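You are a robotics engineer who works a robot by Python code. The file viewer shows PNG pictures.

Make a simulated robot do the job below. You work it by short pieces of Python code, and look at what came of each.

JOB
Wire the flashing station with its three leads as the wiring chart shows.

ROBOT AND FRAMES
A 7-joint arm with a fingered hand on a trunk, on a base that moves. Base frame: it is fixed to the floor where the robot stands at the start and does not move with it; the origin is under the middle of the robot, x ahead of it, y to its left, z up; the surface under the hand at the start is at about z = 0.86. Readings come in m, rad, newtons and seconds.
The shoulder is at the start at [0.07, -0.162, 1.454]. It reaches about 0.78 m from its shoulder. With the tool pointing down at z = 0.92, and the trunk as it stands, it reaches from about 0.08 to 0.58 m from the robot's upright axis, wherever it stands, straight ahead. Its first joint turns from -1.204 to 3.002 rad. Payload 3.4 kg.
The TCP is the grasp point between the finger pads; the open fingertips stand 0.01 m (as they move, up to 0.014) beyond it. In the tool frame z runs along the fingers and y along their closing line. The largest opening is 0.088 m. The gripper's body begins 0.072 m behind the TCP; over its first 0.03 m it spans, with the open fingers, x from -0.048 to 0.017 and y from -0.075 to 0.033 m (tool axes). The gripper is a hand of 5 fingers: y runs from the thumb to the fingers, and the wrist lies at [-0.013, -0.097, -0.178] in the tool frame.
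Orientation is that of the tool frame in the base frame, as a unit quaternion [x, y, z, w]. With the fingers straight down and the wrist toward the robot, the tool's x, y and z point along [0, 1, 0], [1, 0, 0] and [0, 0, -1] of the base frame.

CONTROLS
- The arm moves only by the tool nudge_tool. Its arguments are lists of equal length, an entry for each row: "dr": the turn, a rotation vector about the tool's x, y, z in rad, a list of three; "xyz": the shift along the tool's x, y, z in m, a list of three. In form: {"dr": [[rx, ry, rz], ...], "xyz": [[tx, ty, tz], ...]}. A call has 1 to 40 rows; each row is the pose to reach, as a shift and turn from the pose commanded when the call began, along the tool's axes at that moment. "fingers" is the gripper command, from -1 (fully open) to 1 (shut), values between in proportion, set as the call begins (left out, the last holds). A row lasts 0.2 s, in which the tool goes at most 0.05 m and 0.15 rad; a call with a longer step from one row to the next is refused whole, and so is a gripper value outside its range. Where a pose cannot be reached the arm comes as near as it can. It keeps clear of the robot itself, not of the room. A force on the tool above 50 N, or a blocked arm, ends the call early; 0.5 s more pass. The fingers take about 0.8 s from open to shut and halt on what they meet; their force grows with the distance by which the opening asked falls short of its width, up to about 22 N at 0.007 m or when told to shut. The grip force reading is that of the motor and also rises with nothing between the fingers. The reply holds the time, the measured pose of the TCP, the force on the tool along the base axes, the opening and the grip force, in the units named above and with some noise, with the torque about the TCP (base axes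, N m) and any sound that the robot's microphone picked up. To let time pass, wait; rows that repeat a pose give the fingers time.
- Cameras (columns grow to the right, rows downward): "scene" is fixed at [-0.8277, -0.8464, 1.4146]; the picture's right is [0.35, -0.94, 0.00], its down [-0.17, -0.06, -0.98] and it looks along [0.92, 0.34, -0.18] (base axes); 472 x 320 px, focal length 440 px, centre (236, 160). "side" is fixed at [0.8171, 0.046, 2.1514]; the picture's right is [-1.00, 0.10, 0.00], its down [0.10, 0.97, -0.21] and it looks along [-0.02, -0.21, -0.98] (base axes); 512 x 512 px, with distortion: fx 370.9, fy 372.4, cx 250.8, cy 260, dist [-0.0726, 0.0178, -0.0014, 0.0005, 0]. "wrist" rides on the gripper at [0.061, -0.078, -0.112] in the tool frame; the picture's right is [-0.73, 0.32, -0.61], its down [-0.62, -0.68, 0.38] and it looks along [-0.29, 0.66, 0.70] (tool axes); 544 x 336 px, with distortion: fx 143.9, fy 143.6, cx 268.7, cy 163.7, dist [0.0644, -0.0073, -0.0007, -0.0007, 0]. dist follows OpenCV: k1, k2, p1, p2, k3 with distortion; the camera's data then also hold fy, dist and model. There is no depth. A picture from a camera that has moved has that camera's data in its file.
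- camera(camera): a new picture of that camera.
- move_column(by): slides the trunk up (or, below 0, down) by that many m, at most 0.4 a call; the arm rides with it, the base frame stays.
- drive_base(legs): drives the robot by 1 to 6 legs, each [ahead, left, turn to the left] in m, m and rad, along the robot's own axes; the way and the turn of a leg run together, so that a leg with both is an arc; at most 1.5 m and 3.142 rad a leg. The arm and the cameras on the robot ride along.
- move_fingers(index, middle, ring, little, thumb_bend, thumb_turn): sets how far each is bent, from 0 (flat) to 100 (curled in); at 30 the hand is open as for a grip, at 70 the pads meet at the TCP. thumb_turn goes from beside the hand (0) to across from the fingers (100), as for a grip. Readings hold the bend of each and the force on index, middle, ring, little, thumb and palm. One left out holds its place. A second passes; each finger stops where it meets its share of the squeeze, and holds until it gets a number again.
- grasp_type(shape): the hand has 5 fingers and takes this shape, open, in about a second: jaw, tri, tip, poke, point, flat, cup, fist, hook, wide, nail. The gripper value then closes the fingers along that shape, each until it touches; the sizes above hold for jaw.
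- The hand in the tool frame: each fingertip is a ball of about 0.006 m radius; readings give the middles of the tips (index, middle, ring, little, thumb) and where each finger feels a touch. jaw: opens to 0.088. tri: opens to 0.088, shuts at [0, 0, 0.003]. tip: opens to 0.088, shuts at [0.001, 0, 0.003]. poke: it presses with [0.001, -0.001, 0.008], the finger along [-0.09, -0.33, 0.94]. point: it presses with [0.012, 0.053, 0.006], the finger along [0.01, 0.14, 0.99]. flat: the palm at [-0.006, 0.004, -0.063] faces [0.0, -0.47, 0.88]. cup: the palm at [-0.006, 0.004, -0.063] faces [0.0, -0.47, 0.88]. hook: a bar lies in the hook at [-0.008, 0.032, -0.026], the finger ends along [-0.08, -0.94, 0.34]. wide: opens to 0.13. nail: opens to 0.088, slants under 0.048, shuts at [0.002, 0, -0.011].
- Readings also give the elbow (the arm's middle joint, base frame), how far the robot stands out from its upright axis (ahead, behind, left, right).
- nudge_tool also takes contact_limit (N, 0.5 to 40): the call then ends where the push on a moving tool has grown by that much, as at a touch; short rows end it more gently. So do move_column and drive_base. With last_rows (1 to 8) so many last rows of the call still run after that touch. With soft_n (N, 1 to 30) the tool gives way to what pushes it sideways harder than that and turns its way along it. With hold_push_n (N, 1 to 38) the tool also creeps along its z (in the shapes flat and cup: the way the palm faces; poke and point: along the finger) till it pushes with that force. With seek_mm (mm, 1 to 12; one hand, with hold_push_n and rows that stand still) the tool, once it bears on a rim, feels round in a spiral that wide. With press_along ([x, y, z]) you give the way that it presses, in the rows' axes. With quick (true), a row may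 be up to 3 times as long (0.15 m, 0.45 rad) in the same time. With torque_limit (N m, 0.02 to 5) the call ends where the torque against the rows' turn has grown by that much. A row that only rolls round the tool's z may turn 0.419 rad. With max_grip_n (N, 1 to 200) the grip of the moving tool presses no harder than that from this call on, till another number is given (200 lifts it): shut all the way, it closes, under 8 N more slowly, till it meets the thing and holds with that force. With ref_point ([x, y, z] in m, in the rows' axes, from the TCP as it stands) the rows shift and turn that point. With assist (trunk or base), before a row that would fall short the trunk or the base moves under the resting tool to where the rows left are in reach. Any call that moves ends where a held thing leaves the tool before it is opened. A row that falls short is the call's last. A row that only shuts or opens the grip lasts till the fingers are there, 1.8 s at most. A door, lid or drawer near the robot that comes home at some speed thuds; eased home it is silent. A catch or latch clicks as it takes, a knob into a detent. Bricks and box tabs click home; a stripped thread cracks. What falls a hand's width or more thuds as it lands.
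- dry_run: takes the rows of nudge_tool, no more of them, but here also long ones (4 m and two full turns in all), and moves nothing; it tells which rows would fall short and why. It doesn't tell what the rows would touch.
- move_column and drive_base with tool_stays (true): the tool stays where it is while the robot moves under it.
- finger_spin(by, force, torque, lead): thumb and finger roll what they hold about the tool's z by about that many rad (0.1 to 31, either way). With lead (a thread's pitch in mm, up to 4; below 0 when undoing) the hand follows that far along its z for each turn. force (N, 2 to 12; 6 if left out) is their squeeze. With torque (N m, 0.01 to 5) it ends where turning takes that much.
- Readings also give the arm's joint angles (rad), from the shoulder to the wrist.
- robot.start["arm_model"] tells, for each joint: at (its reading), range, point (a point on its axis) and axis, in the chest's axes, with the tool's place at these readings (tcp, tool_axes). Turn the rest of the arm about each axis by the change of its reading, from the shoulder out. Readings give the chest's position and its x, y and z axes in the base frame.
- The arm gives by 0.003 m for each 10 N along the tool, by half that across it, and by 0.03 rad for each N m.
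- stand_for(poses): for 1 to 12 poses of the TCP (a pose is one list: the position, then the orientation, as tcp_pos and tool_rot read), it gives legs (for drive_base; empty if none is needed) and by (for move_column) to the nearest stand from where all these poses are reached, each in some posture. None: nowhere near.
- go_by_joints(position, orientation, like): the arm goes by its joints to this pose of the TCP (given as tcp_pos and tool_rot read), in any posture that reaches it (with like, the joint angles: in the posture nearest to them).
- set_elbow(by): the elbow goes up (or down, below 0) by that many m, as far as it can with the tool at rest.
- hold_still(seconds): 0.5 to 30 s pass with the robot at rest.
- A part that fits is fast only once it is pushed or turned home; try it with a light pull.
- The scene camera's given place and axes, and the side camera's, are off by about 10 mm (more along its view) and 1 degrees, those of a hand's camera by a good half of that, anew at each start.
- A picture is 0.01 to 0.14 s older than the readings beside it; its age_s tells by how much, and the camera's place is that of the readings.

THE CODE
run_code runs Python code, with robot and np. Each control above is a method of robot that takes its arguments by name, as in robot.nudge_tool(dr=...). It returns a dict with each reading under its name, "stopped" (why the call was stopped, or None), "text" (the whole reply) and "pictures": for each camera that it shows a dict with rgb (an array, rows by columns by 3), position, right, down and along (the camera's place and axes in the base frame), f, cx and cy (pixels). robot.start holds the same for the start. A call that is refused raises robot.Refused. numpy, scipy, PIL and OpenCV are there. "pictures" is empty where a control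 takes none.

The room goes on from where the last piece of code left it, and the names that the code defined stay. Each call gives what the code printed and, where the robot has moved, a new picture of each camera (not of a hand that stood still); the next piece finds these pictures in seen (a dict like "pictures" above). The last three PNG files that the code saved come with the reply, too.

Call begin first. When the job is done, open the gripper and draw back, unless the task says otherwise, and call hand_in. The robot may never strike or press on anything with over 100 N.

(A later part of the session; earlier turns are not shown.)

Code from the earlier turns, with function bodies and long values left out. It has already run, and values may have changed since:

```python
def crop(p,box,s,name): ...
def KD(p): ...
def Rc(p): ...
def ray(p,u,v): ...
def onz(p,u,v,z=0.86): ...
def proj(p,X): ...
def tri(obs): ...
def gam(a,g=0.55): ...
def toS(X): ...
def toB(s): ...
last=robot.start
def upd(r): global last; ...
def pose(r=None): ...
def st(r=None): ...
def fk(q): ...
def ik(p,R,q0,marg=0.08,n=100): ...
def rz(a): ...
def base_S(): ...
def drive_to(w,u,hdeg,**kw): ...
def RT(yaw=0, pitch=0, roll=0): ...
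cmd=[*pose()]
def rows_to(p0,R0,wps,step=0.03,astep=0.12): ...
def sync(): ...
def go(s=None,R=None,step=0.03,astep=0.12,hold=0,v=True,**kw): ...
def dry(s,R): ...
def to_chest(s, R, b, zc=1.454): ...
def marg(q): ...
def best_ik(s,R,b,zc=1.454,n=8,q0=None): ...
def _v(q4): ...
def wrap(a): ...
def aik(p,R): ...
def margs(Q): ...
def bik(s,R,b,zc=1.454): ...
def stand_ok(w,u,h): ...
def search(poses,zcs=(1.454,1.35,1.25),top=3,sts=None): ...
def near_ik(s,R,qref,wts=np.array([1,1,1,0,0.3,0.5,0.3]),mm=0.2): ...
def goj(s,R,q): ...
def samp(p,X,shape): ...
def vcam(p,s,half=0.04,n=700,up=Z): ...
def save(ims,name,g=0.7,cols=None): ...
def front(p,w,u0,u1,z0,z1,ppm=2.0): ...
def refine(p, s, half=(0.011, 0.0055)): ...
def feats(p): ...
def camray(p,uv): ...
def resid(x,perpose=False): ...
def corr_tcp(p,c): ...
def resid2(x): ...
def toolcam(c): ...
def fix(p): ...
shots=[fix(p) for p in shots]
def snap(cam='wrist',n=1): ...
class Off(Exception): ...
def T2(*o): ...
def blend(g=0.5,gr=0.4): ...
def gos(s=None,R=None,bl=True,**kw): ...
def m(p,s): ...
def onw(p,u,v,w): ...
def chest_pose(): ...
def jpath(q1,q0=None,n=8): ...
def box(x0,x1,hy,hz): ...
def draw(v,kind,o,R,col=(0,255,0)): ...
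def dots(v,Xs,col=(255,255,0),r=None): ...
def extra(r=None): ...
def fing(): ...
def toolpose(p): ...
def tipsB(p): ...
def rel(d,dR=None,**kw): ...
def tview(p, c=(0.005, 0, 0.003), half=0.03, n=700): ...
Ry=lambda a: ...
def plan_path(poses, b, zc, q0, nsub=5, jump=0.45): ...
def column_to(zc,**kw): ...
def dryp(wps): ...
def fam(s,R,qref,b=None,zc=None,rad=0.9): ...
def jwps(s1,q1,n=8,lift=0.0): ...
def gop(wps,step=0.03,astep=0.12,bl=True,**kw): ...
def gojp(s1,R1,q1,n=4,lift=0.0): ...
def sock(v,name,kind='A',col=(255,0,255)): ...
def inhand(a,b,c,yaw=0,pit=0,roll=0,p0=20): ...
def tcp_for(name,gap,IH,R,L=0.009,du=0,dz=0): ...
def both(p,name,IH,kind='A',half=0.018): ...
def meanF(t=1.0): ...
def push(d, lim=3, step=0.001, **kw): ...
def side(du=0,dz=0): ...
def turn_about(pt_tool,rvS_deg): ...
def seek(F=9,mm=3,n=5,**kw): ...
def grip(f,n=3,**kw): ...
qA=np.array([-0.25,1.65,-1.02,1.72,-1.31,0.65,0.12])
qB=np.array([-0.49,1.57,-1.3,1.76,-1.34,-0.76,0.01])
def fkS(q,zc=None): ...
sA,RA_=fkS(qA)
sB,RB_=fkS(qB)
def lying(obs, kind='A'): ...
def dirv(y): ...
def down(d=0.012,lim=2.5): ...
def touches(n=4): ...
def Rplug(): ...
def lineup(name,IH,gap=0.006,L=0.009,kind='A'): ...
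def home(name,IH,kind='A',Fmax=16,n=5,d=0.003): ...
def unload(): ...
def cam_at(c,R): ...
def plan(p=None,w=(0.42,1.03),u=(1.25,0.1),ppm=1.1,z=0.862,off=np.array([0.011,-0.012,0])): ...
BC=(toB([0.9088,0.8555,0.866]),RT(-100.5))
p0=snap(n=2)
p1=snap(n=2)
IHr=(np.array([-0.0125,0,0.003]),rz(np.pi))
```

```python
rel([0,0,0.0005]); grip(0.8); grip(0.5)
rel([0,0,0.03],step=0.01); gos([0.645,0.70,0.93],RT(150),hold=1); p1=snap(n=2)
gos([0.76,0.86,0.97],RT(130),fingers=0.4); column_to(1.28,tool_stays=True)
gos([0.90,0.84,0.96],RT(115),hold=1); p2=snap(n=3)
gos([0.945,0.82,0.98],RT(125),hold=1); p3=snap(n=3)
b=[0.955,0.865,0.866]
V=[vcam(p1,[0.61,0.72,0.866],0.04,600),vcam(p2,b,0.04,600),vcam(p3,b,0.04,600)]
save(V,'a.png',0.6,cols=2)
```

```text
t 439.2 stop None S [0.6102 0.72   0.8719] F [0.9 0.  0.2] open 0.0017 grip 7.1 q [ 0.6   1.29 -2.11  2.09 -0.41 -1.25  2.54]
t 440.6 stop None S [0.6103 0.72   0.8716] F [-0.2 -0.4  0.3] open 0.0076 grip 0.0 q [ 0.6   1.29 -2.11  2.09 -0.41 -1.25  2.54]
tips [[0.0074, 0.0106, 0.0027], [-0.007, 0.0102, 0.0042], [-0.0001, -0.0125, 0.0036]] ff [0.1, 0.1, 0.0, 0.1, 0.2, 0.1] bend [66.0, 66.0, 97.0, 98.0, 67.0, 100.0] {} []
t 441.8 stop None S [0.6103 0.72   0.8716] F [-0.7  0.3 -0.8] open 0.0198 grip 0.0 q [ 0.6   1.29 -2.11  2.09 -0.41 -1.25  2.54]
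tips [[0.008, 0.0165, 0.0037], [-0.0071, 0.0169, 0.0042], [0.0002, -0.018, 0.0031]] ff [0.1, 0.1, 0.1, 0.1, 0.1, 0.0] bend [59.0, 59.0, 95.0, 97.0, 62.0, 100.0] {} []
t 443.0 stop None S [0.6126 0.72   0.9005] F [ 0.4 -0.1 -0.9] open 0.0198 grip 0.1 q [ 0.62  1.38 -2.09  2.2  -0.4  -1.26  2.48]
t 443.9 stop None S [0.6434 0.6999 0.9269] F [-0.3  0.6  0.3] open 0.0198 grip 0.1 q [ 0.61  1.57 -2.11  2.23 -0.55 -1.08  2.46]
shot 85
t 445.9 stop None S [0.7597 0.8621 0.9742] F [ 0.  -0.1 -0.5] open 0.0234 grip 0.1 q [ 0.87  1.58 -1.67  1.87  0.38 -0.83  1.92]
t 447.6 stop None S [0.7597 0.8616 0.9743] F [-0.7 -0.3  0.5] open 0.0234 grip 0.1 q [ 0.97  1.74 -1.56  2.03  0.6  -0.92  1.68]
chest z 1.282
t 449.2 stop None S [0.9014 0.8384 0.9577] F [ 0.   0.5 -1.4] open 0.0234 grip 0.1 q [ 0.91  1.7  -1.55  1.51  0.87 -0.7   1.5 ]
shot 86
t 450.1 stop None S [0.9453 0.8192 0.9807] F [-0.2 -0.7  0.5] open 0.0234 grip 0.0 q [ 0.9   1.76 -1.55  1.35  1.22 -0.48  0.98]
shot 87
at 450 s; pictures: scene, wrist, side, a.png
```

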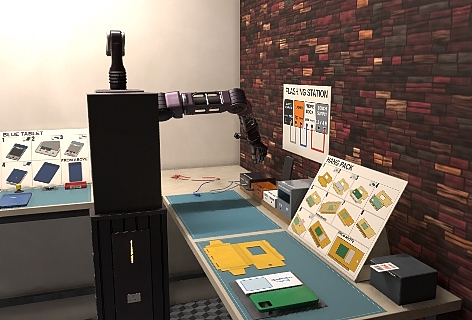

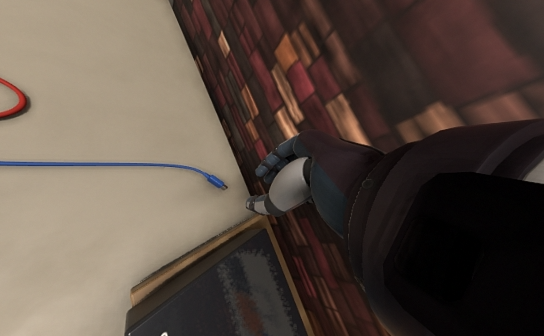

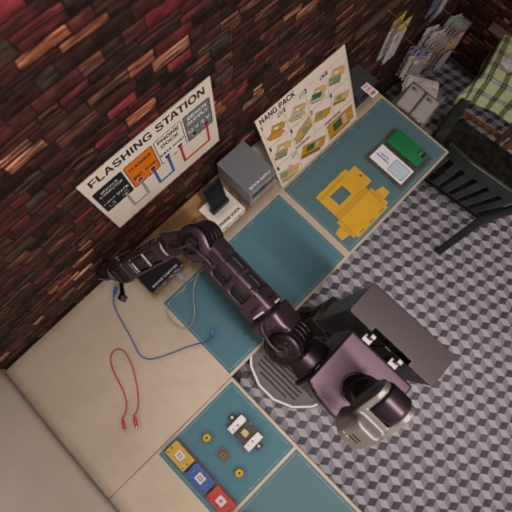

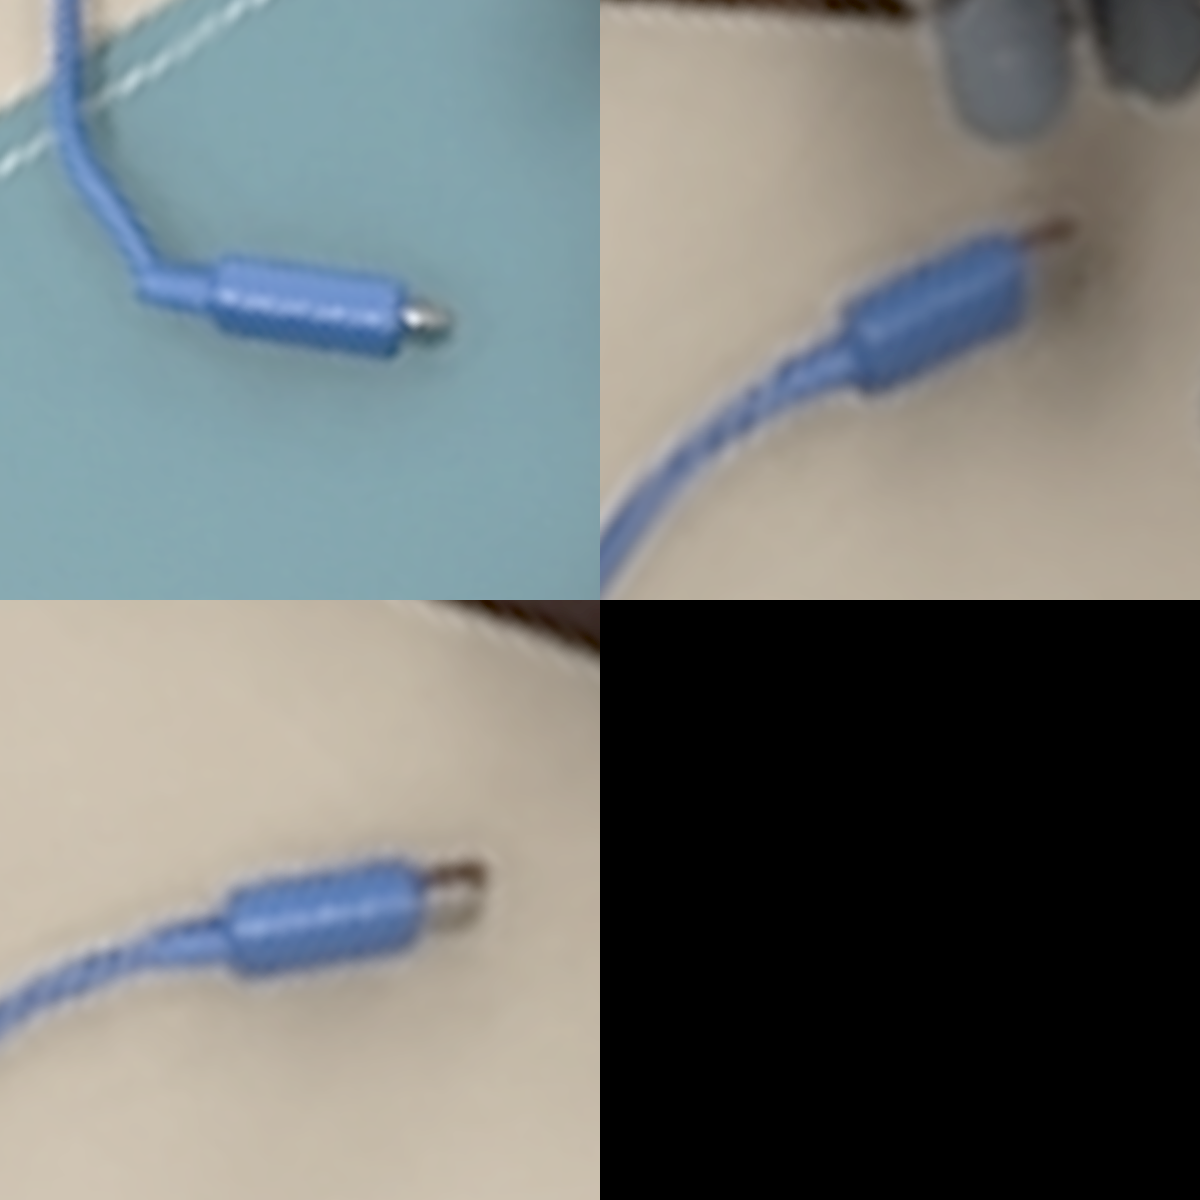

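```python
oA,yA=lying([(V[1],(472,227),(180,378)),(V[2],(487,272),(155,350))])
oC,yC=lying([(V[0],(450,318),(140,283))],'C')
s=oA-0.0125*dirv(yA); print(s)
for z in (0.92,0.89): 
    s[2]=z; gos(s,RT(yA+180),contact_limit=4)
s[2]=0.879; gos(s,RT(yA+180),contact_limit=4,hold=1); p1=snap(n=2); print(toS(toolpose(p1)[0]))
save([draw(V[1],'A',toB(oA),RT(yA)),dots(draw(vcam(p1,s-[0,0,0.012],0.035,600),'A',toB(oA),RT(yA)),tipsB(p1),r=0.006)],'a.png',0.6)
```

```text
[[0.9634 0.8429 0.8735]
 [0.9651 0.8429 0.8735]] [[0.94   0.8792 0.868 ]
 [0.9397 0.8789 0.868 ]]
len 0.04363278955831173 yaw -55.96723420607438 front [0.9593 0.8502]
[[0.6219 0.704  0.87  ]] [[0.5953 0.7358 0.866 ]]
len 0.04149652897573115 yaw -50.092008383573116 front [0.6176 0.7092]
[0.9523 0.8606 0.868 ]
t 453.6 stop None S [0.9529 0.8622 0.9204] F [ 0.3 -0.5  0.6] open 0.0234 grip 0.1 q [ 0.86  1.51 -1.58  1.05  1.28 -0.4   0.96]
t 456.0 stop None S [0.9514 0.8599 0.8909] F [-0.1  0.2  0.1] open 0.0234 grip 0.1 q [ 0.79  1.43 -1.6   0.96  1.33 -0.33  0.95]
t 456.9 stop None S [0.9531 0.8613 0.8787] F [ 0.2 -0.4 -0.6] open 0.0234 grip 0.0 q [ 0.77  1.4  -1.61  0.91  1.37 -0.3   0.92]
shot 88
[0.952 0.859 0.879]
at 457 s; pictures: scene, wrist, side, a.png
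```

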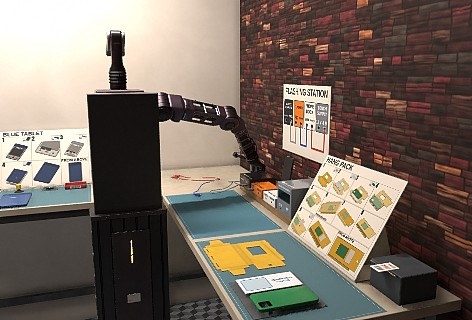

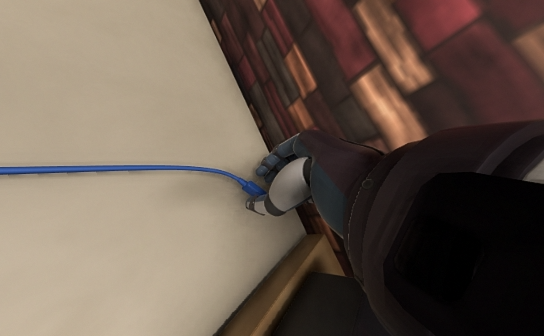

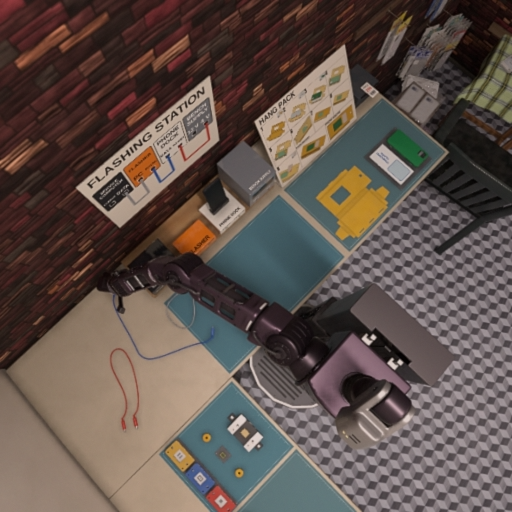

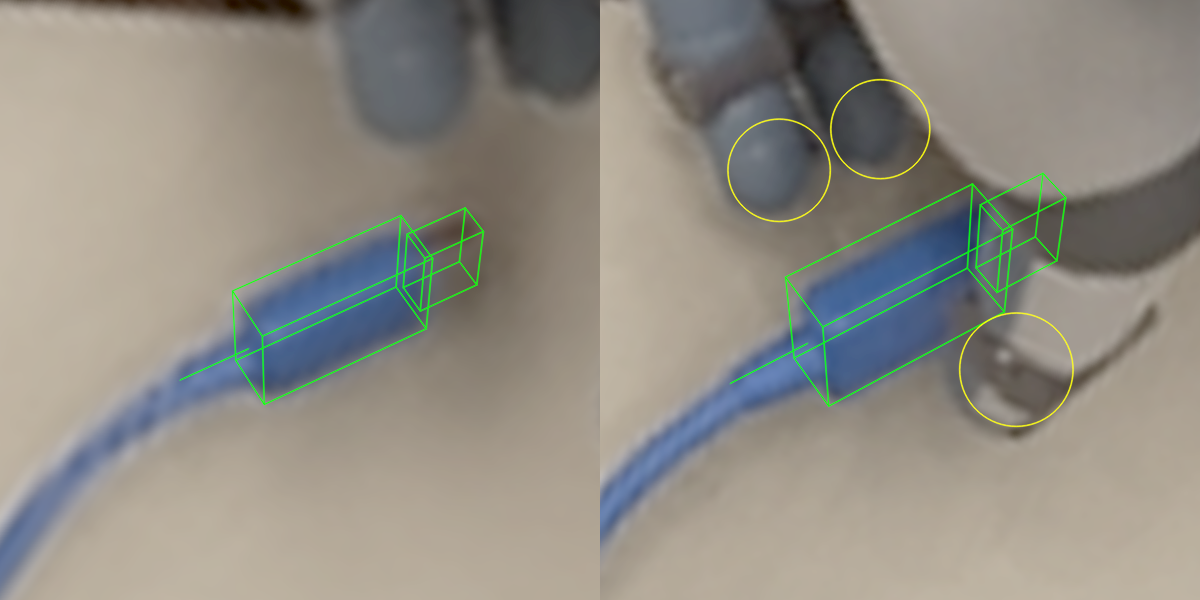

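```python
down(0.014); rel([0,0,0.001]); grip(1,max_grip_n=7)
rel([-0.005,0,0.03],step=0.008); fing()
gos([0.78,0.87,0.91],RT(135),step=0.02)
column_to(1.36,tool_stays=True)
gos([0.68,0.82,0.925],RT(145),step=0.02)
save([plan()],'a.png',1)
dryp([([0.675,0.60,0.91],RT(145)),([0.675,0.57,0.87],RT(145))])
```

```text
t 459.1 stop stopped in row 8: the force on the tool changed by as much as was asked; the commanded pose now lies on the row's line, as far along as the tool got S [0.9529 0.8597 0.8705] F [ 0.3 -0.8 -0.7] open 0.0254 grip 0.0 q [ 0.75  1.37 -1.61  0.88  1.38 -0.28  0.91]
t 459.8 stop None S [0.9519 0.8599 0.872 ] F [ 0.3  0.3 -0.2] open 0.0249 grip 0.0 q [ 0.75  1.38 -1.61  0.88  1.38 -0.28  0.91]
t 461.6 stop None S [0.9519 0.8599 0.8719] F [-0.1 -0.2  1.4] open 0.0018 grip 6.8 q [ 0.75  1.38 -1.61  0.88  1.38 -0.28  0.91]
tips [[0.0071, 0.0084, 0.0038], [-0.0081, 0.0071, 0.0041], [0.0, -0.0081, 0.0033]] ff [3.3, 4.0, 0.0, 0.1, 7.4, 0.1] bend [67.0, 68.0, 98.0, 100.0, 70.0, 100.0] {'touch': [[0.0069, 0.0052, 0.0038], [-0.0064, 0.0042, 0.0043], None, None, [-0.0002, -0.0046, 0.003]]} []
t 462.9 stop None S [0.9464 0.8605 0.9012] F [0.1 0.9 0.3] open 0.0018 grip 7.4 q [ 0.8   1.48 -1.58  1.04  1.22 -0.36  1.04]
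tips [[0.0067, 0.0082, 0.0038], [-0.0081, 0.0071, 0.0041], [0.0, -0.0081, 0.0033]] ff [3.5, 4.0, 0.0, 0.0, 7.4, 0.0] bend [67.0, 68.0, 100.0, 100.0, 70.0, 100.0] {'touch': [[0.0071, 0.0042, 0.0033], [-0.0082, 0.0042, 0.0029], None, None, [0.0004, -0.0035, 0.0031]]} []
t 465.9 stop None S [0.7813 0.87   0.9107] F [-0.1  0.6  0. ] open 0.0018 grip 7.4 q [ 0.77  1.62 -1.52  1.82  0.46 -0.71  1.74]
t 467.7 stop None S [0.7807 0.8707 0.911 ] F [ 0.1 -0.8  0.1] open 0.0018 grip 6.8 q [ 0.72  1.42 -1.67  1.58  0.21 -0.61  2.03]
chest z 1.3601
t 469.2 stop None S [0.6814 0.8192 0.9254] F [-0.   1.1  0. ] open 0.0018 grip 7.1 q [ 0.61  1.5  -1.68  2.01 -0.06 -0.87  2.14]
every row is in reach
at 469 s; pictures: scene, wrist, side, a.png
```

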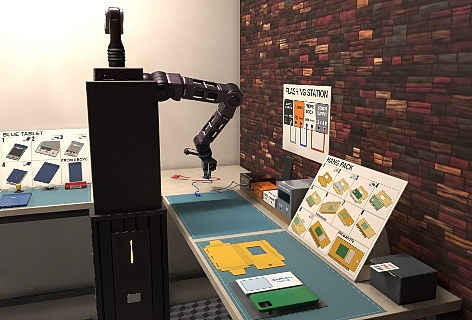

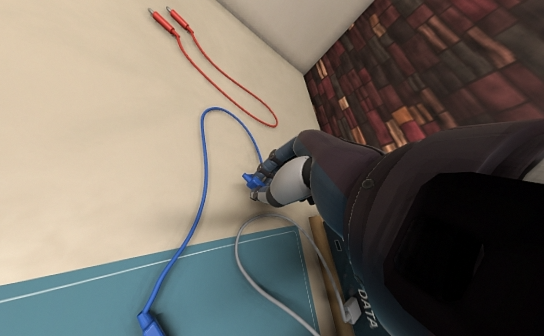

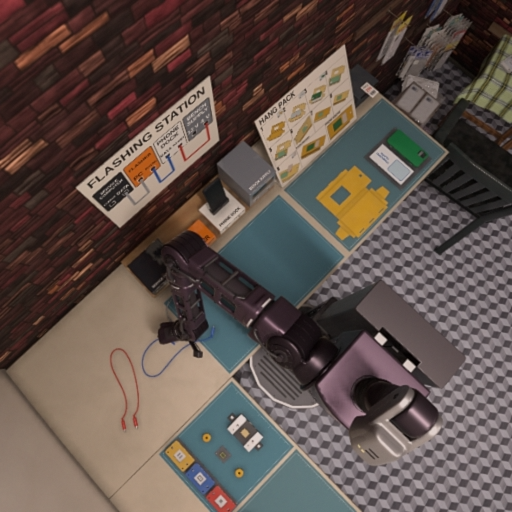

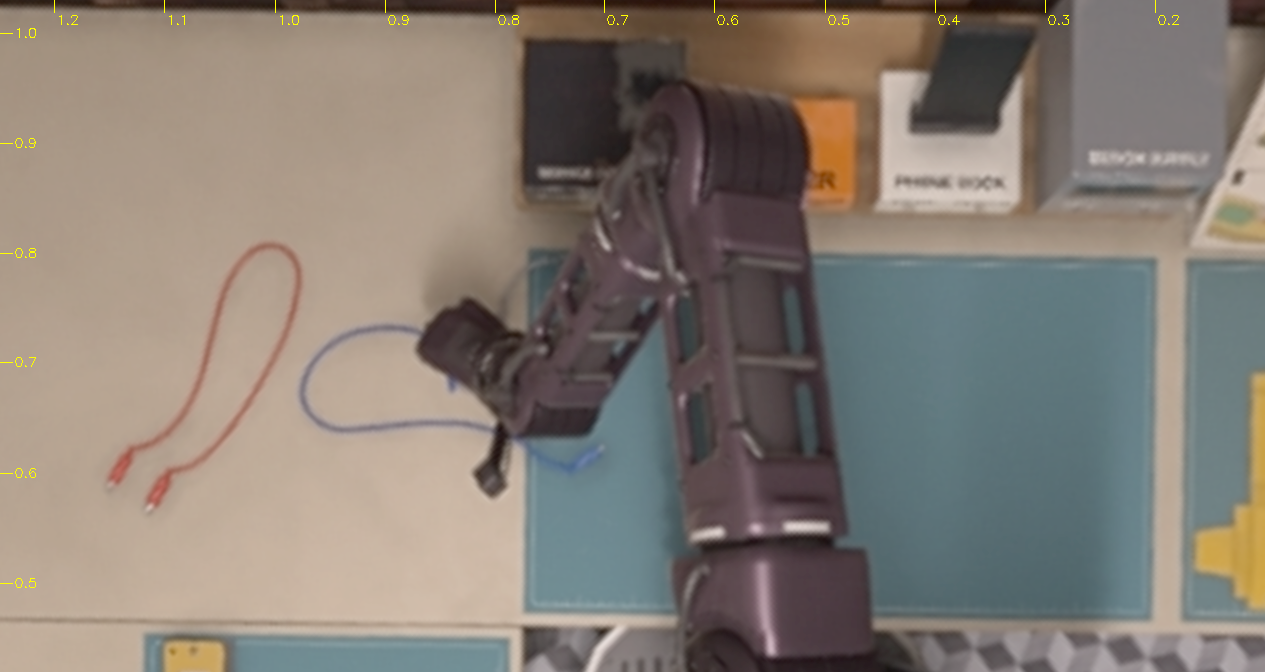

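```python
gos([0.675,0.60,0.915],RT(145),step=0.02); gos([0.675,0.57,0.882],RT(145),step=0.015)
down(0.014,2); fing(); p0=snap()
rel([0,0,0.0005]); grip(0.8); grip(0.5)
rel([0,0,0.035],step=0.01); gos([0.71,0.55,0.935],RT(150),hold=1); p1=snap(n=2)
save([plan()],'a.png',1)
V=[vcam(p1,[0.675,0.57,0.866],0.04,600)]; save(V+[tview(p0,half=0.05,n=600)],'b.png',0.6)
```

```text
t 472.0 stop None S [0.6735 0.5989 0.9152] F [-0.4  0.3  0.7] open 0.0018 grip 7.1 q [ 0.15  1.53 -2.02  2.09 -0.83 -1.23  2.84]
t 473.0 stop None S [0.6764 0.5701 0.882 ] F [-0.4  0.9 -0.8] open 0.0018 grip 7.4 q [ 0.08  1.4  -2.05  1.92 -0.87 -1.29  2.95]
t 475.6 stop stopped in row 10: the force on the tool changed by as much as was asked; the commanded pose now lies on the row's line, as far along as the tool got S [0.6752 0.5692 0.8715] F [0.1 0.4 0.1] open 0.0018 grip 7.5 q [ 0.    1.37 -1.96  1.89 -0.86 -1.27  2.95]
tips [[0.0067, 0.0082, 0.0038], [-0.0081, 0.0071, 0.0041], [0.0, -0.0081, 0.0033]] ff [3.8, 4.1, 0.1, 0.0, 7.7, 0.0] bend [67.0, 69.0, 100.0, 100.0, 70.0, 100.0] {'touch': [[0.0071, 0.0041, 0.0032], [-0.0067, 0.0032, 0.0028], None, None, [-0.0002, -0.0044, 0.0032]]} []
shot 89
t 476.1 stop None S [0.6743 0.5708 0.8727] F [ 0.2 -0.4  0.5] open 0.0018 grip 7.2 q [ 0.    1.37 -1.96  1.9  -0.86 -1.27  2.94]
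t 477.8 stop None S [0.6744 0.5708 0.8727] F [ 0.4 -0.2  0.3] open 0.0067 grip 0.0 q [ 0.    1.37 -1.96  1.89 -0.86 -1.27  2.94]
tips [[0.0079, 0.0091, 0.0037], [-0.0068, 0.0105, 0.0034], [0.0, -0.0111, 0.0028]] ff [0.2, 0.0, 0.0, 0.0, 0.0, 0.0] bend [65.0, 66.0, 96.0, 97.0, 67.0, 100.0] {} []
t 478.8 stop None S [0.6744 0.5708 0.8727] F [ 0.1  0.2 -0.3] open 0.0216 grip 0.0 q [ 0.    1.37 -1.96  1.89 -0.86 -1.27  2.94]
tips [[0.0077, 0.0158, 0.003], [-0.0074, 0.0169, 0.003], [0.0003, -0.018, 0.0018]] ff [0.0, 0.0, 0.0, 0.0, 0.0, 0.1] bend [60.0, 61.0, 95.0, 96.0, 60.0, 100.0] {} []
t 480.1 stop None S [0.6743 0.5705 0.9044] F [-0.1  0.3  0.2] open 0.0216 grip 0.0 q [-0.01  1.47 -1.96  2.02 -0.89 -1.29  2.91]
t 481.4 stop None S [0.7076 0.5515 0.9349] F [-0.4 -0.7  0.2] open 0.0216 grip 0.0 q [-0.06  1.58 -2.    1.97 -1.06 -1.25  3.01]
shot 90
at 481 s; pictures: scene, wrist, side, a.png, b.png
```

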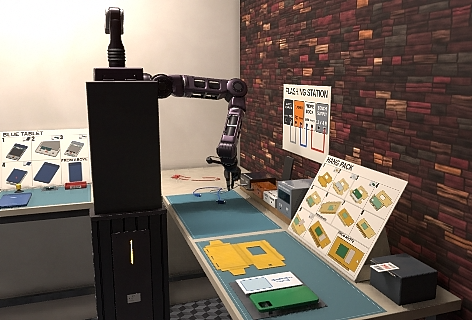

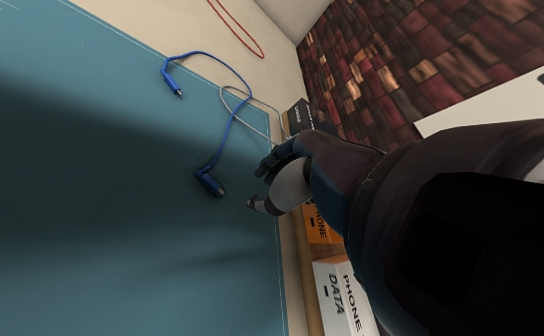

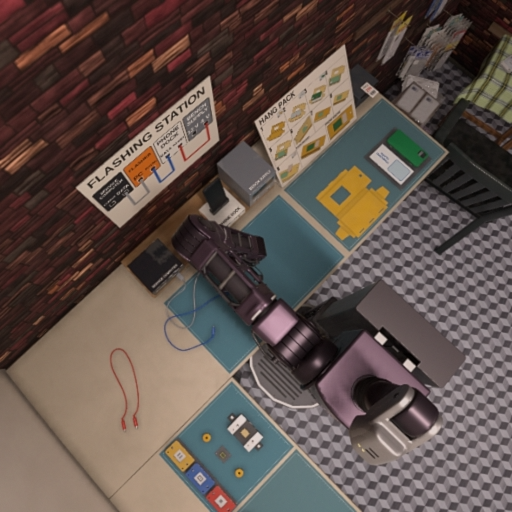

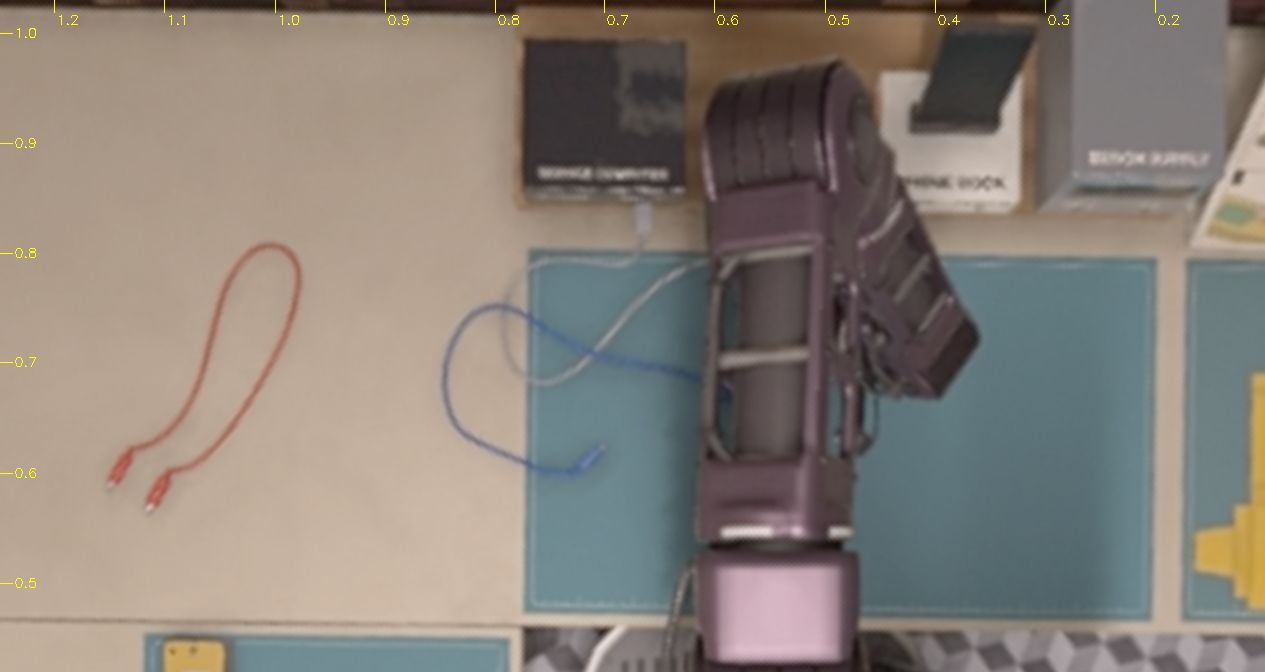

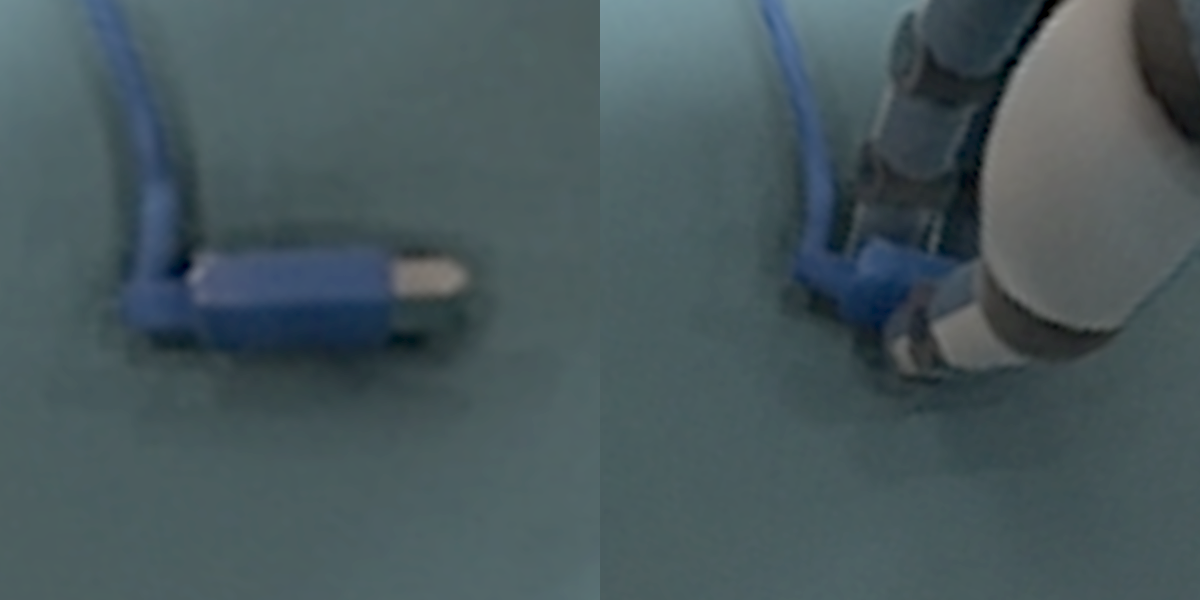

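```python
oA,yA=lying([(V[0],(468,275),(125,303))])
gos([0.72,0.60,1.06],RT(130))
q,m_=fam([0.69,0.57,1.05],RT(yA,10),np.array([-0.3,1.8,-0.95,1.9,-1.1,0.9,0.4]),rad=0.5); print(q,m_); jpath(q)
```

```text
[[0.6914 0.5558 0.8735]] [[0.6568 0.5842 0.868 ]]
len 0.0447749251364937 yaw -39.39224650879956 front [0.6841 0.5618]
t 482.9 stop None S [0.7184 0.6012 1.059 ] F [-0.1 -0.  -0.3] open 0.0216 grip 0.2 q [ 0.16  2.1  -1.95  2.42 -0.78 -0.98  2.96]
[-0.1311  2.0612 -1.2021  2.117  -1.0924  0.806   0.504 ] 0.3962532972657171
  tcp [0.715 0.601 1.059] cam [0.618 0.599 1.171] wr [0.648 0.53  1.237] el [0.709 0.56  1.491]
  tcp [0.696 0.598 1.04 ] cam [0.607 0.58  1.156] wr [0.662 0.546 1.233] el [0.71  0.569 1.49 ]
  tcp [0.683 0.591 1.028] cam [0.611 0.557 1.153] wr [0.675 0.564 1.229] el [0.712 0.578 1.489]
  tcp [0.677 0.584 1.024] cam [0.632 0.537 1.156] wr [0.687 0.583 1.226] el [0.712 0.586 1.488]
  tcp [0.678 0.577 1.024] cam [0.666 0.53  1.164] wr [0.698 0.604 1.224] el [0.713 0.594 1.486]
  tcp [0.681 0.573 1.028] cam [0.707 0.54  1.17 ] wr [0.707 0.626 1.223] el [0.714 0.603 1.484]
  tcp [0.687 0.571 1.037] cam [0.745 0.566 1.173] wr [0.714 0.648 1.222] el [0.714 0.611 1.482]
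  tcp [0.693 0.569 1.05 ] cam [0.772 0.603 1.171] wr [0.721 0.671 1.223] el [0.714 0.619 1.48 ]
at 483 s; pictures: scene, wrist, side
```

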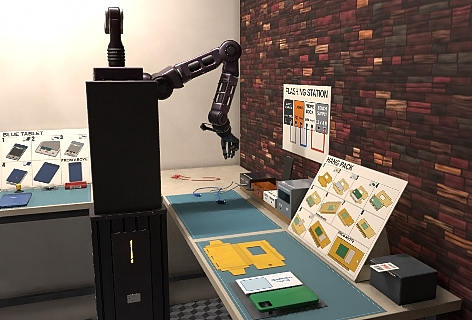

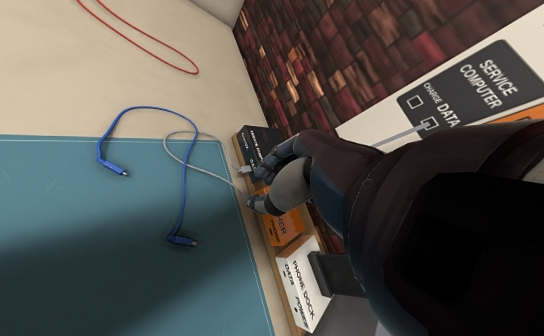

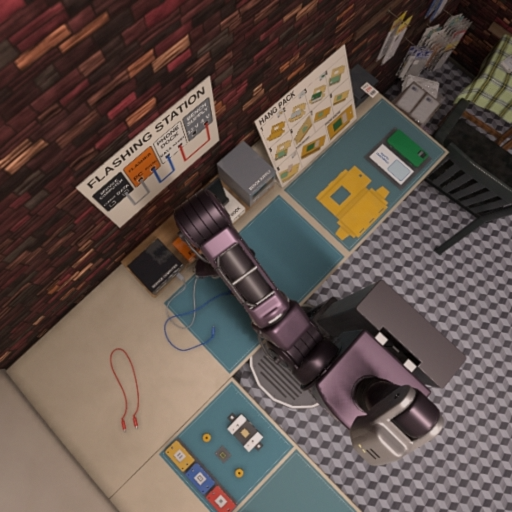

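```python
goj([0.69,0.57,1.05],RT(yA,10),q)
s=oA-0.016*dirv(yA)
gos(np.r_[s[:2]-0.035*dirv(yA)[:2],0.92],RT(yA,20),fingers=0.4,hold=1); p1=snap(n=2)
gos(np.r_[s[:2],0.882],RT(yA,20),contact_limit=4,hold=1); p2=snap(n=2); print(toS(toolpose(p2)[0]),s)
save([draw(vcam(p1,oA,0.035,600),'A',toB(oA),RT(yA)),dots(draw(vcam(p2,oA,0.035,600),'A',toB(oA),RT(yA)),tipsB(p2),r=0.006)],'a.png',0.55)
```

```text
t 485.8 stop None S [0.6896 0.5698 1.0503] F [0.1 0.4 0.4] open 0.0216 grip 0.2 q [-0.12  2.08 -1.2   2.15 -1.1   0.8   0.52]
t 487.4 stop None S [0.6443 0.5917 0.921 ] F [-0.3 -0.4  0.2] open 0.0264 grip 0.1 q [-0.27  1.47 -0.84  1.95 -1.65  1.16  1.17]
shot 91
t 490.1 stop None S [0.673  0.57   0.8831] F [-0.2 -0.1 -0.5] open 0.0264 grip 0.2 q [-0.3   1.4  -0.88  1.76 -1.67  1.11  1.03]
shot 92
[0.6736 0.5692 0.8832] [0.6718 0.5719 0.868 ]
at 490 s; pictures: scene, wrist, side, a.png
```

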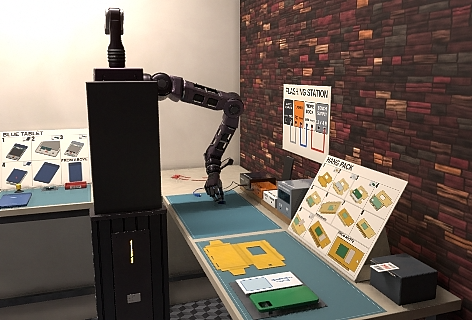

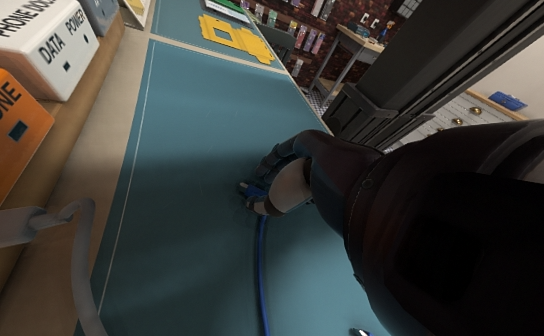

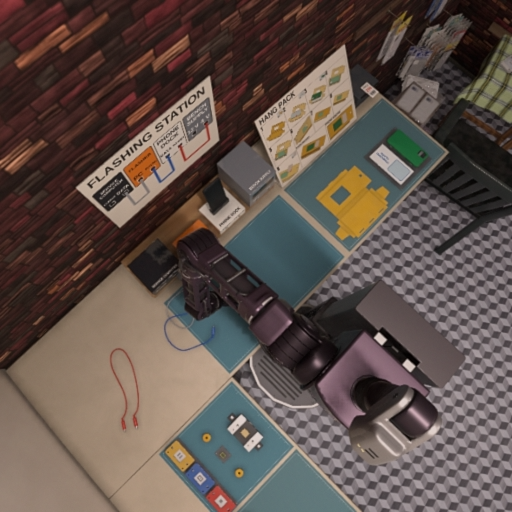

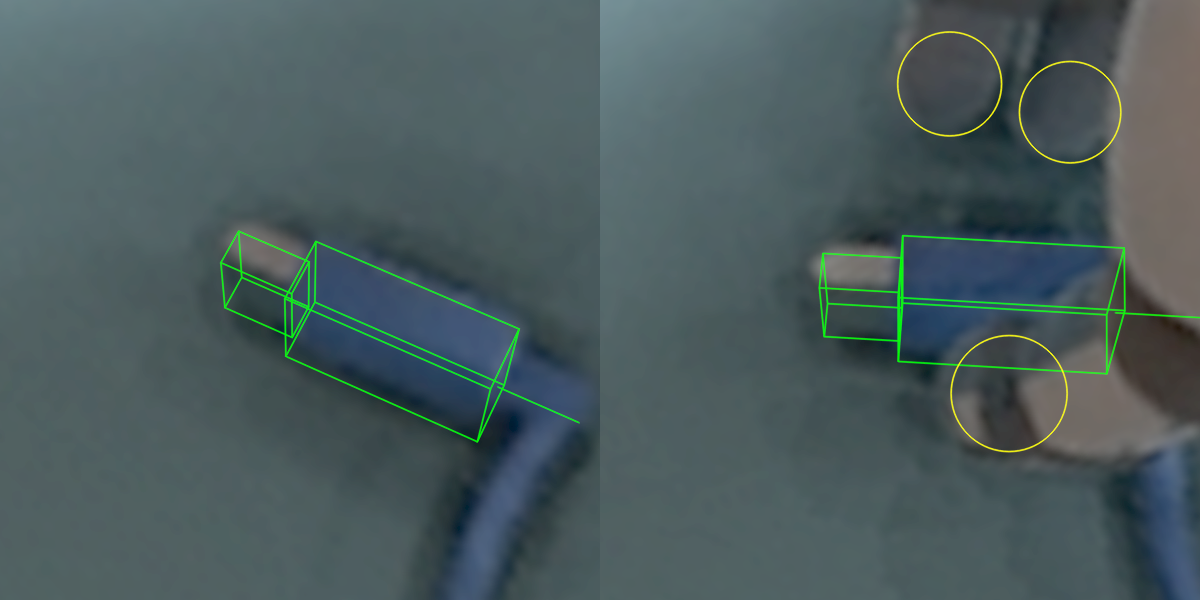

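```python
rel(-0.0025*dirv(yA)); down(0.014); p0=snap(n=2)
grip(1,max_grip_n=11); rel([0,0,0.025],step=0.008); fing(); p1=snap(n=2)
IH=inhand(16,0,4.2,0,0,0)
save([draw(tview(p,(0.008,0,0.006),0.025,600),'A',*IH) for p in (p0,p1)],'a.png',0.55)
```

```text
t 490.7 stop None S [0.6721 0.5712 0.8812] F [ 0.2 -0.3 -0.4] open 0.0264 grip 0.1 q [-0.29  1.39 -0.87  1.76 -1.67  1.12  1.03]
t 492.9 stop stopped in row 8: the force on the tool changed by as much as was asked; the commanded pose now lies on the row's line, as far along as the tool got S [0.6707 0.5729 0.8731] F [-0.1  0.7  2.7] open 0.0264 grip 0.0 q [-0.28  1.35 -0.87  1.73 -1.68  1.13  1.02]
shot 93
t 495.1 stop None S [0.6708 0.5729 0.8732] F [ 0.4 -0.7  3.5] open 0.0035 grip 7.7 q [-0.28  1.35 -0.87  1.73 -1.68  1.13  1.03]
tips [[0.0076, 0.0057, 0.0044], [-0.0066, 0.0062, 0.0029], [-0.0001, -0.0099, 0.0021]] ff [4.0, 5.9, 0.0, 0.1, 7.8, 0.0] bend [69.0, 69.0, 100.0, 100.0, 67.0, 100.0] {'touch': [[0.008, 0.0015, 0.004], [-0.0093, 0.004, 0.0055], None, None, [0.0, -0.0057, 0.0023]]} []
t 496.3 stop None S [0.67   0.5742 0.8991] F [ 0.2 -1.3  0.2] open 0.0038 grip 7.3 q [-0.3   1.44 -0.87  1.82 -1.65  1.1   1.05]
tips [[0.0076, 0.0057, 0.0044], [-0.0066, 0.0062, 0.0029], [-0.0014, -0.0101, 0.0014]] ff [3.7, 3.3, 0.1, 0.0, 7.2, 0.0] bend [69.0, 69.0, 100.0, 100.0, 67.0, 100.0] {'touch': [[0.0072, 0.0019, 0.0037], [-0.007, 0.003, 0.003], None, None, [0.0, -0.005, 0.0011]]} []
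shot 94
at 496 s; pictures: scene, wrist, side, a.png
```

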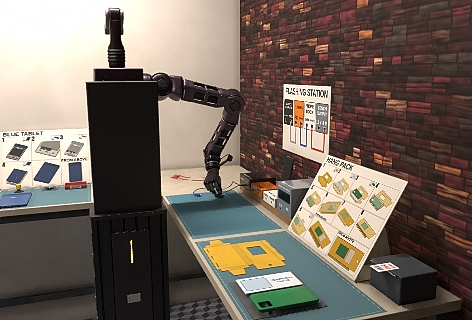

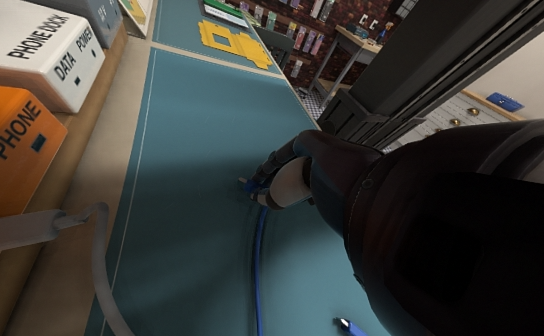

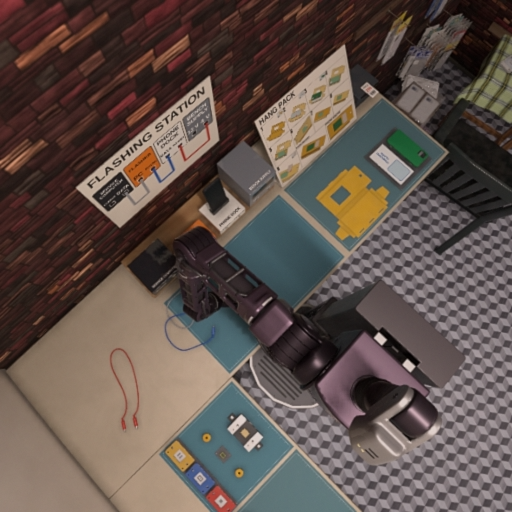

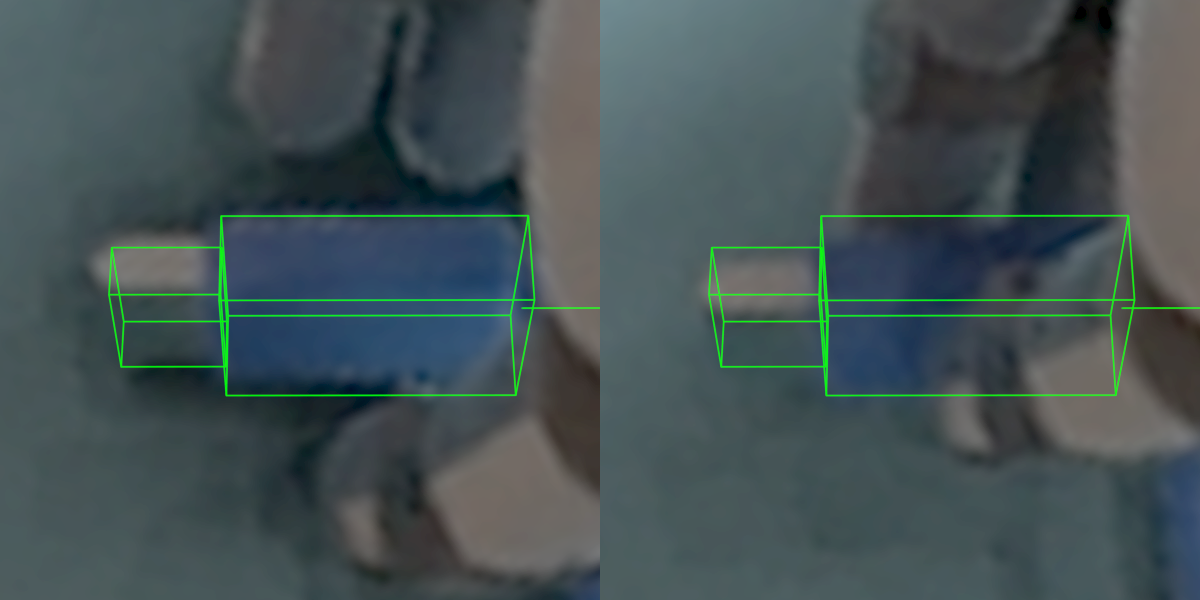

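```python
gos([0.71,0.62,0.95],RT(-20,0),astep=0.08)
column_to(1.39,tool_stays=True)
goj(sA,RA_,qA); goj(sB,RB_,qB); fing()
RI=RT(-0.7,20,88)
gos([0.74,0.62,0.95],RI)
for b in (base_S(),(0.27,0.5,70),(0.3,0.45,65),(0.3,0.42,60)):
    print(b,[ (lambda r:(None if r[0] is None else r[0].round(2),round(r[1],2)))(fam(s,R,np.array(last['joint angles']),b,1.39)) for s,R in (([0.74,0.62,0.95],RI),([0.815,0.516,0.905],RI),([0.815,0.432,0.905],RT(0,33,90)))])
```

```text
t 498.1 stop None S [0.7104 0.6234 0.9497] F [ 0.1 -0.3  0. ] open 0.0038 grip 7.5 q [-0.29  1.7  -0.87  1.82 -1.34  0.99  0.34]
t 499.2 stop None S [0.7088 0.6214 0.9476] F [ 0.3 -0.4 -0.7] open 0.0038 grip 7.1 q [-0.24  1.58 -0.89  1.73 -1.42  1.04  0.35]
chest z 1.3876
t 500.4 stop None S [0.7273 0.64   0.9488] F [-0.2 -0.2 -0.2] open 0.0026 grip 7.6 q [-0.29  1.7  -1.    1.78 -1.3   0.62  0.14]
t 502.4 stop None S [0.7411 0.6475 0.9557] F [-0.5  1.   0.1] open 0.0031 grip 7.7 q [-0.49  1.61 -1.33  1.82 -1.33 -0.79  0.  ]
tips [[0.0067, 0.0061, 0.0038], [-0.0079, 0.0071, 0.0032], [-0.0011, -0.0087, 0.0032]] ff [3.9, 3.8, 0.0, 0.0, 7.4, 0.1] bend [69.0, 69.0, 100.0, 100.0, 67.0, 100.0] {'touch': [[0.0075, 0.0015, 0.0035], [-0.0062, 0.0025, 0.0027], None, None, [0.0005, -0.0052, 0.0029]]} []
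t 503.9 stop None S [0.7413 0.623  0.9507] F [-0.5 -0.6 -0.5] open 0.003 grip 7.4 q [-0.55  1.32 -1.35  1.66 -1.21 -1.31 -0.23]
(np.float64(0.269107365934774), np.float64(0.5217092634788534), np.float64(90.17786254110528)) [(array([-0.83,  1.28, -0.99,  1.63, -1.28, -1.21, -0.23]), np.float64(0.2)), (array([-0.87,  0.9 , -0.78,  0.8 , -1.83, -1.13,  0.35]), np.float64(0.28)), (array([-0.89,  0.64, -0.5 ,  0.49, -2.06, -1.16,  0.58]), np.float64(0.25))]
(0.27, 0.5, 70) [(array([-0.38,  1.35, -1.02,  1.77, -1.25, -0.78, -0.58]), np.float64(0.64)), (array([-0.35,  1.23, -1.21,  1.16, -1.73, -0.91,  0.09]), np.float64(0.5)), (array([-0.69,  1.1 , -0.88,  1.07, -1.73, -0.99,  0.17]), np.float64(0.42))]
(0.3, 0.45, 65) [(array([-0.04,  1.26, -1.18,  1.86, -0.96, -0.69, -0.97]), np.float64(0.66)), (array([-0.1 ,  1.25, -1.32,  1.39, -1.58, -0.74, -0.19]), np.float64(0.67)), (array([-0.5 ,  1.2 , -1.  ,  1.36, -1.53, -0.89, -0.15]), np.float64(0.52))]
(0.3, 0.42, 60) [(array([ 0.12,  1.16, -1.19,  1.84, -0.74, -0.59, -1.25]), np.float64(0.68)), (array([ 0.04,  1.21, -1.28,  1.43, -1.57, -0.55, -0.31]), np.float64(0.86)), (array([-0.13,  1.23, -1.32,  1.44, -1.41, -0.83, -0.27]), np.float64(0.58))]
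at 504 s; pictures: scene, wrist, side
```

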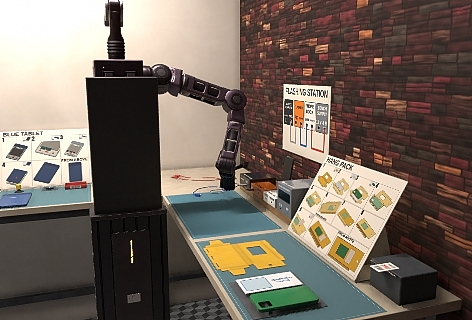

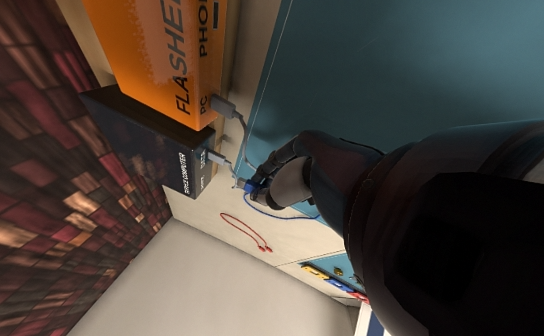

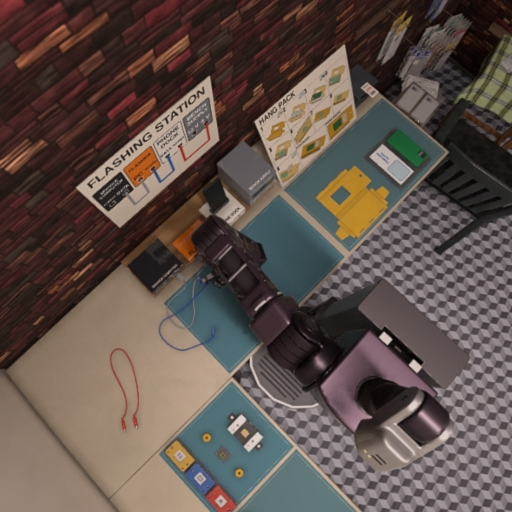

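```python
drive_to(0.29,0.45,65,tool_stays=True); sync(); st(); fing()
new=[]
for s in ([0.74,0.58,0.94],[0.73,0.54,0.935],[0.74,0.50,0.93],[0.76,0.53,0.925]):
    gos(s,RI,hold=1); snap(n=2); new.append(len(shots)-1)
save([front(shots[i],0.8268,0.56,0.34,0.885,0.935,5) for i in new],'b.png',0.55,cols=1)
y0,sl=touches(); p1=snap(n=3); IH=inhand(16.3,y0+16*np.radians(sl*0.6),3.5,sl*0.6,0,2)
save([tview(p1,(0.012,0,0.008),0.018,600),draw(tview(p1,(0.012,0,0.008),0.018,600),'A',*IH)],'a.png',0.55)
```

```text
base [ 0.289  0.455 66.056] None
t 509.7 stop None S [0.7382 0.6299 0.9493] F [-0.2  0.3 -0.1] open 0.0031 grip 7.8 q [-0.06  1.26 -1.14  1.85 -0.95 -0.67 -0.98]
tips [[0.0067, 0.0061, 0.0038], [-0.0079, 0.0071, 0.0032], [0.0007, -0.0086, 0.0018]] ff [4.0, 3.7, 0.0, 0.0, 7.4, 0.0] bend [69.0, 69.0, 100.0, 100.0, 67.0, 100.0] {'touch': [[0.0068, 0.0014, 0.003], [-0.007, 0.0027, 0.0031], None, None, [0.0002, -0.0053, 0.0033]]} []
t 510.5 stop None S [0.7379 0.5816 0.9403] F [-0.1  0.6 -0.3] open 0.0031 grip 8.0 q [-0.18  1.29 -1.15  1.82 -1.14 -0.75 -0.78]
shot 95
t 511.3 stop None S [0.7286 0.538  0.9345] F [-0.6 -0.2 -1. ] open 0.0031 grip 8.2 q [-0.28  1.3  -1.19  1.79 -1.27 -0.84 -0.66]
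shot 96
t 512.3 stop None S [0.7411 0.5004 0.9294] F [-0.9 -0.9  0.1] open 0.0031 grip 7.6 q [-0.34  1.31 -1.22  1.71 -1.4  -0.9  -0.5 ]
shot 97
t 513.2 stop None S [0.7614 0.5287 0.9262] F [-0.5  0.3 -0.6] open 0.0031 grip 7.4 q [-0.27  1.31 -1.18  1.67 -1.36 -0.78 -0.51]
shot 98
touch [[7.1, 3.2, 3.1], [-7.1, 3.1, 3.0], [-0.0, -5.1, 2.8]] centres [[6.7, 6.1, 3.8], [-7.9, 7.1, 3.2], [0.7, -8.6, 1.8]] y0 -1.0 slope 0.0 [3.8, 3.7, 0.0, 0.1, 7.3, 0.0]
shot 99
at 515 s; pictures: scene, wrist, side, b.png, a.png
```

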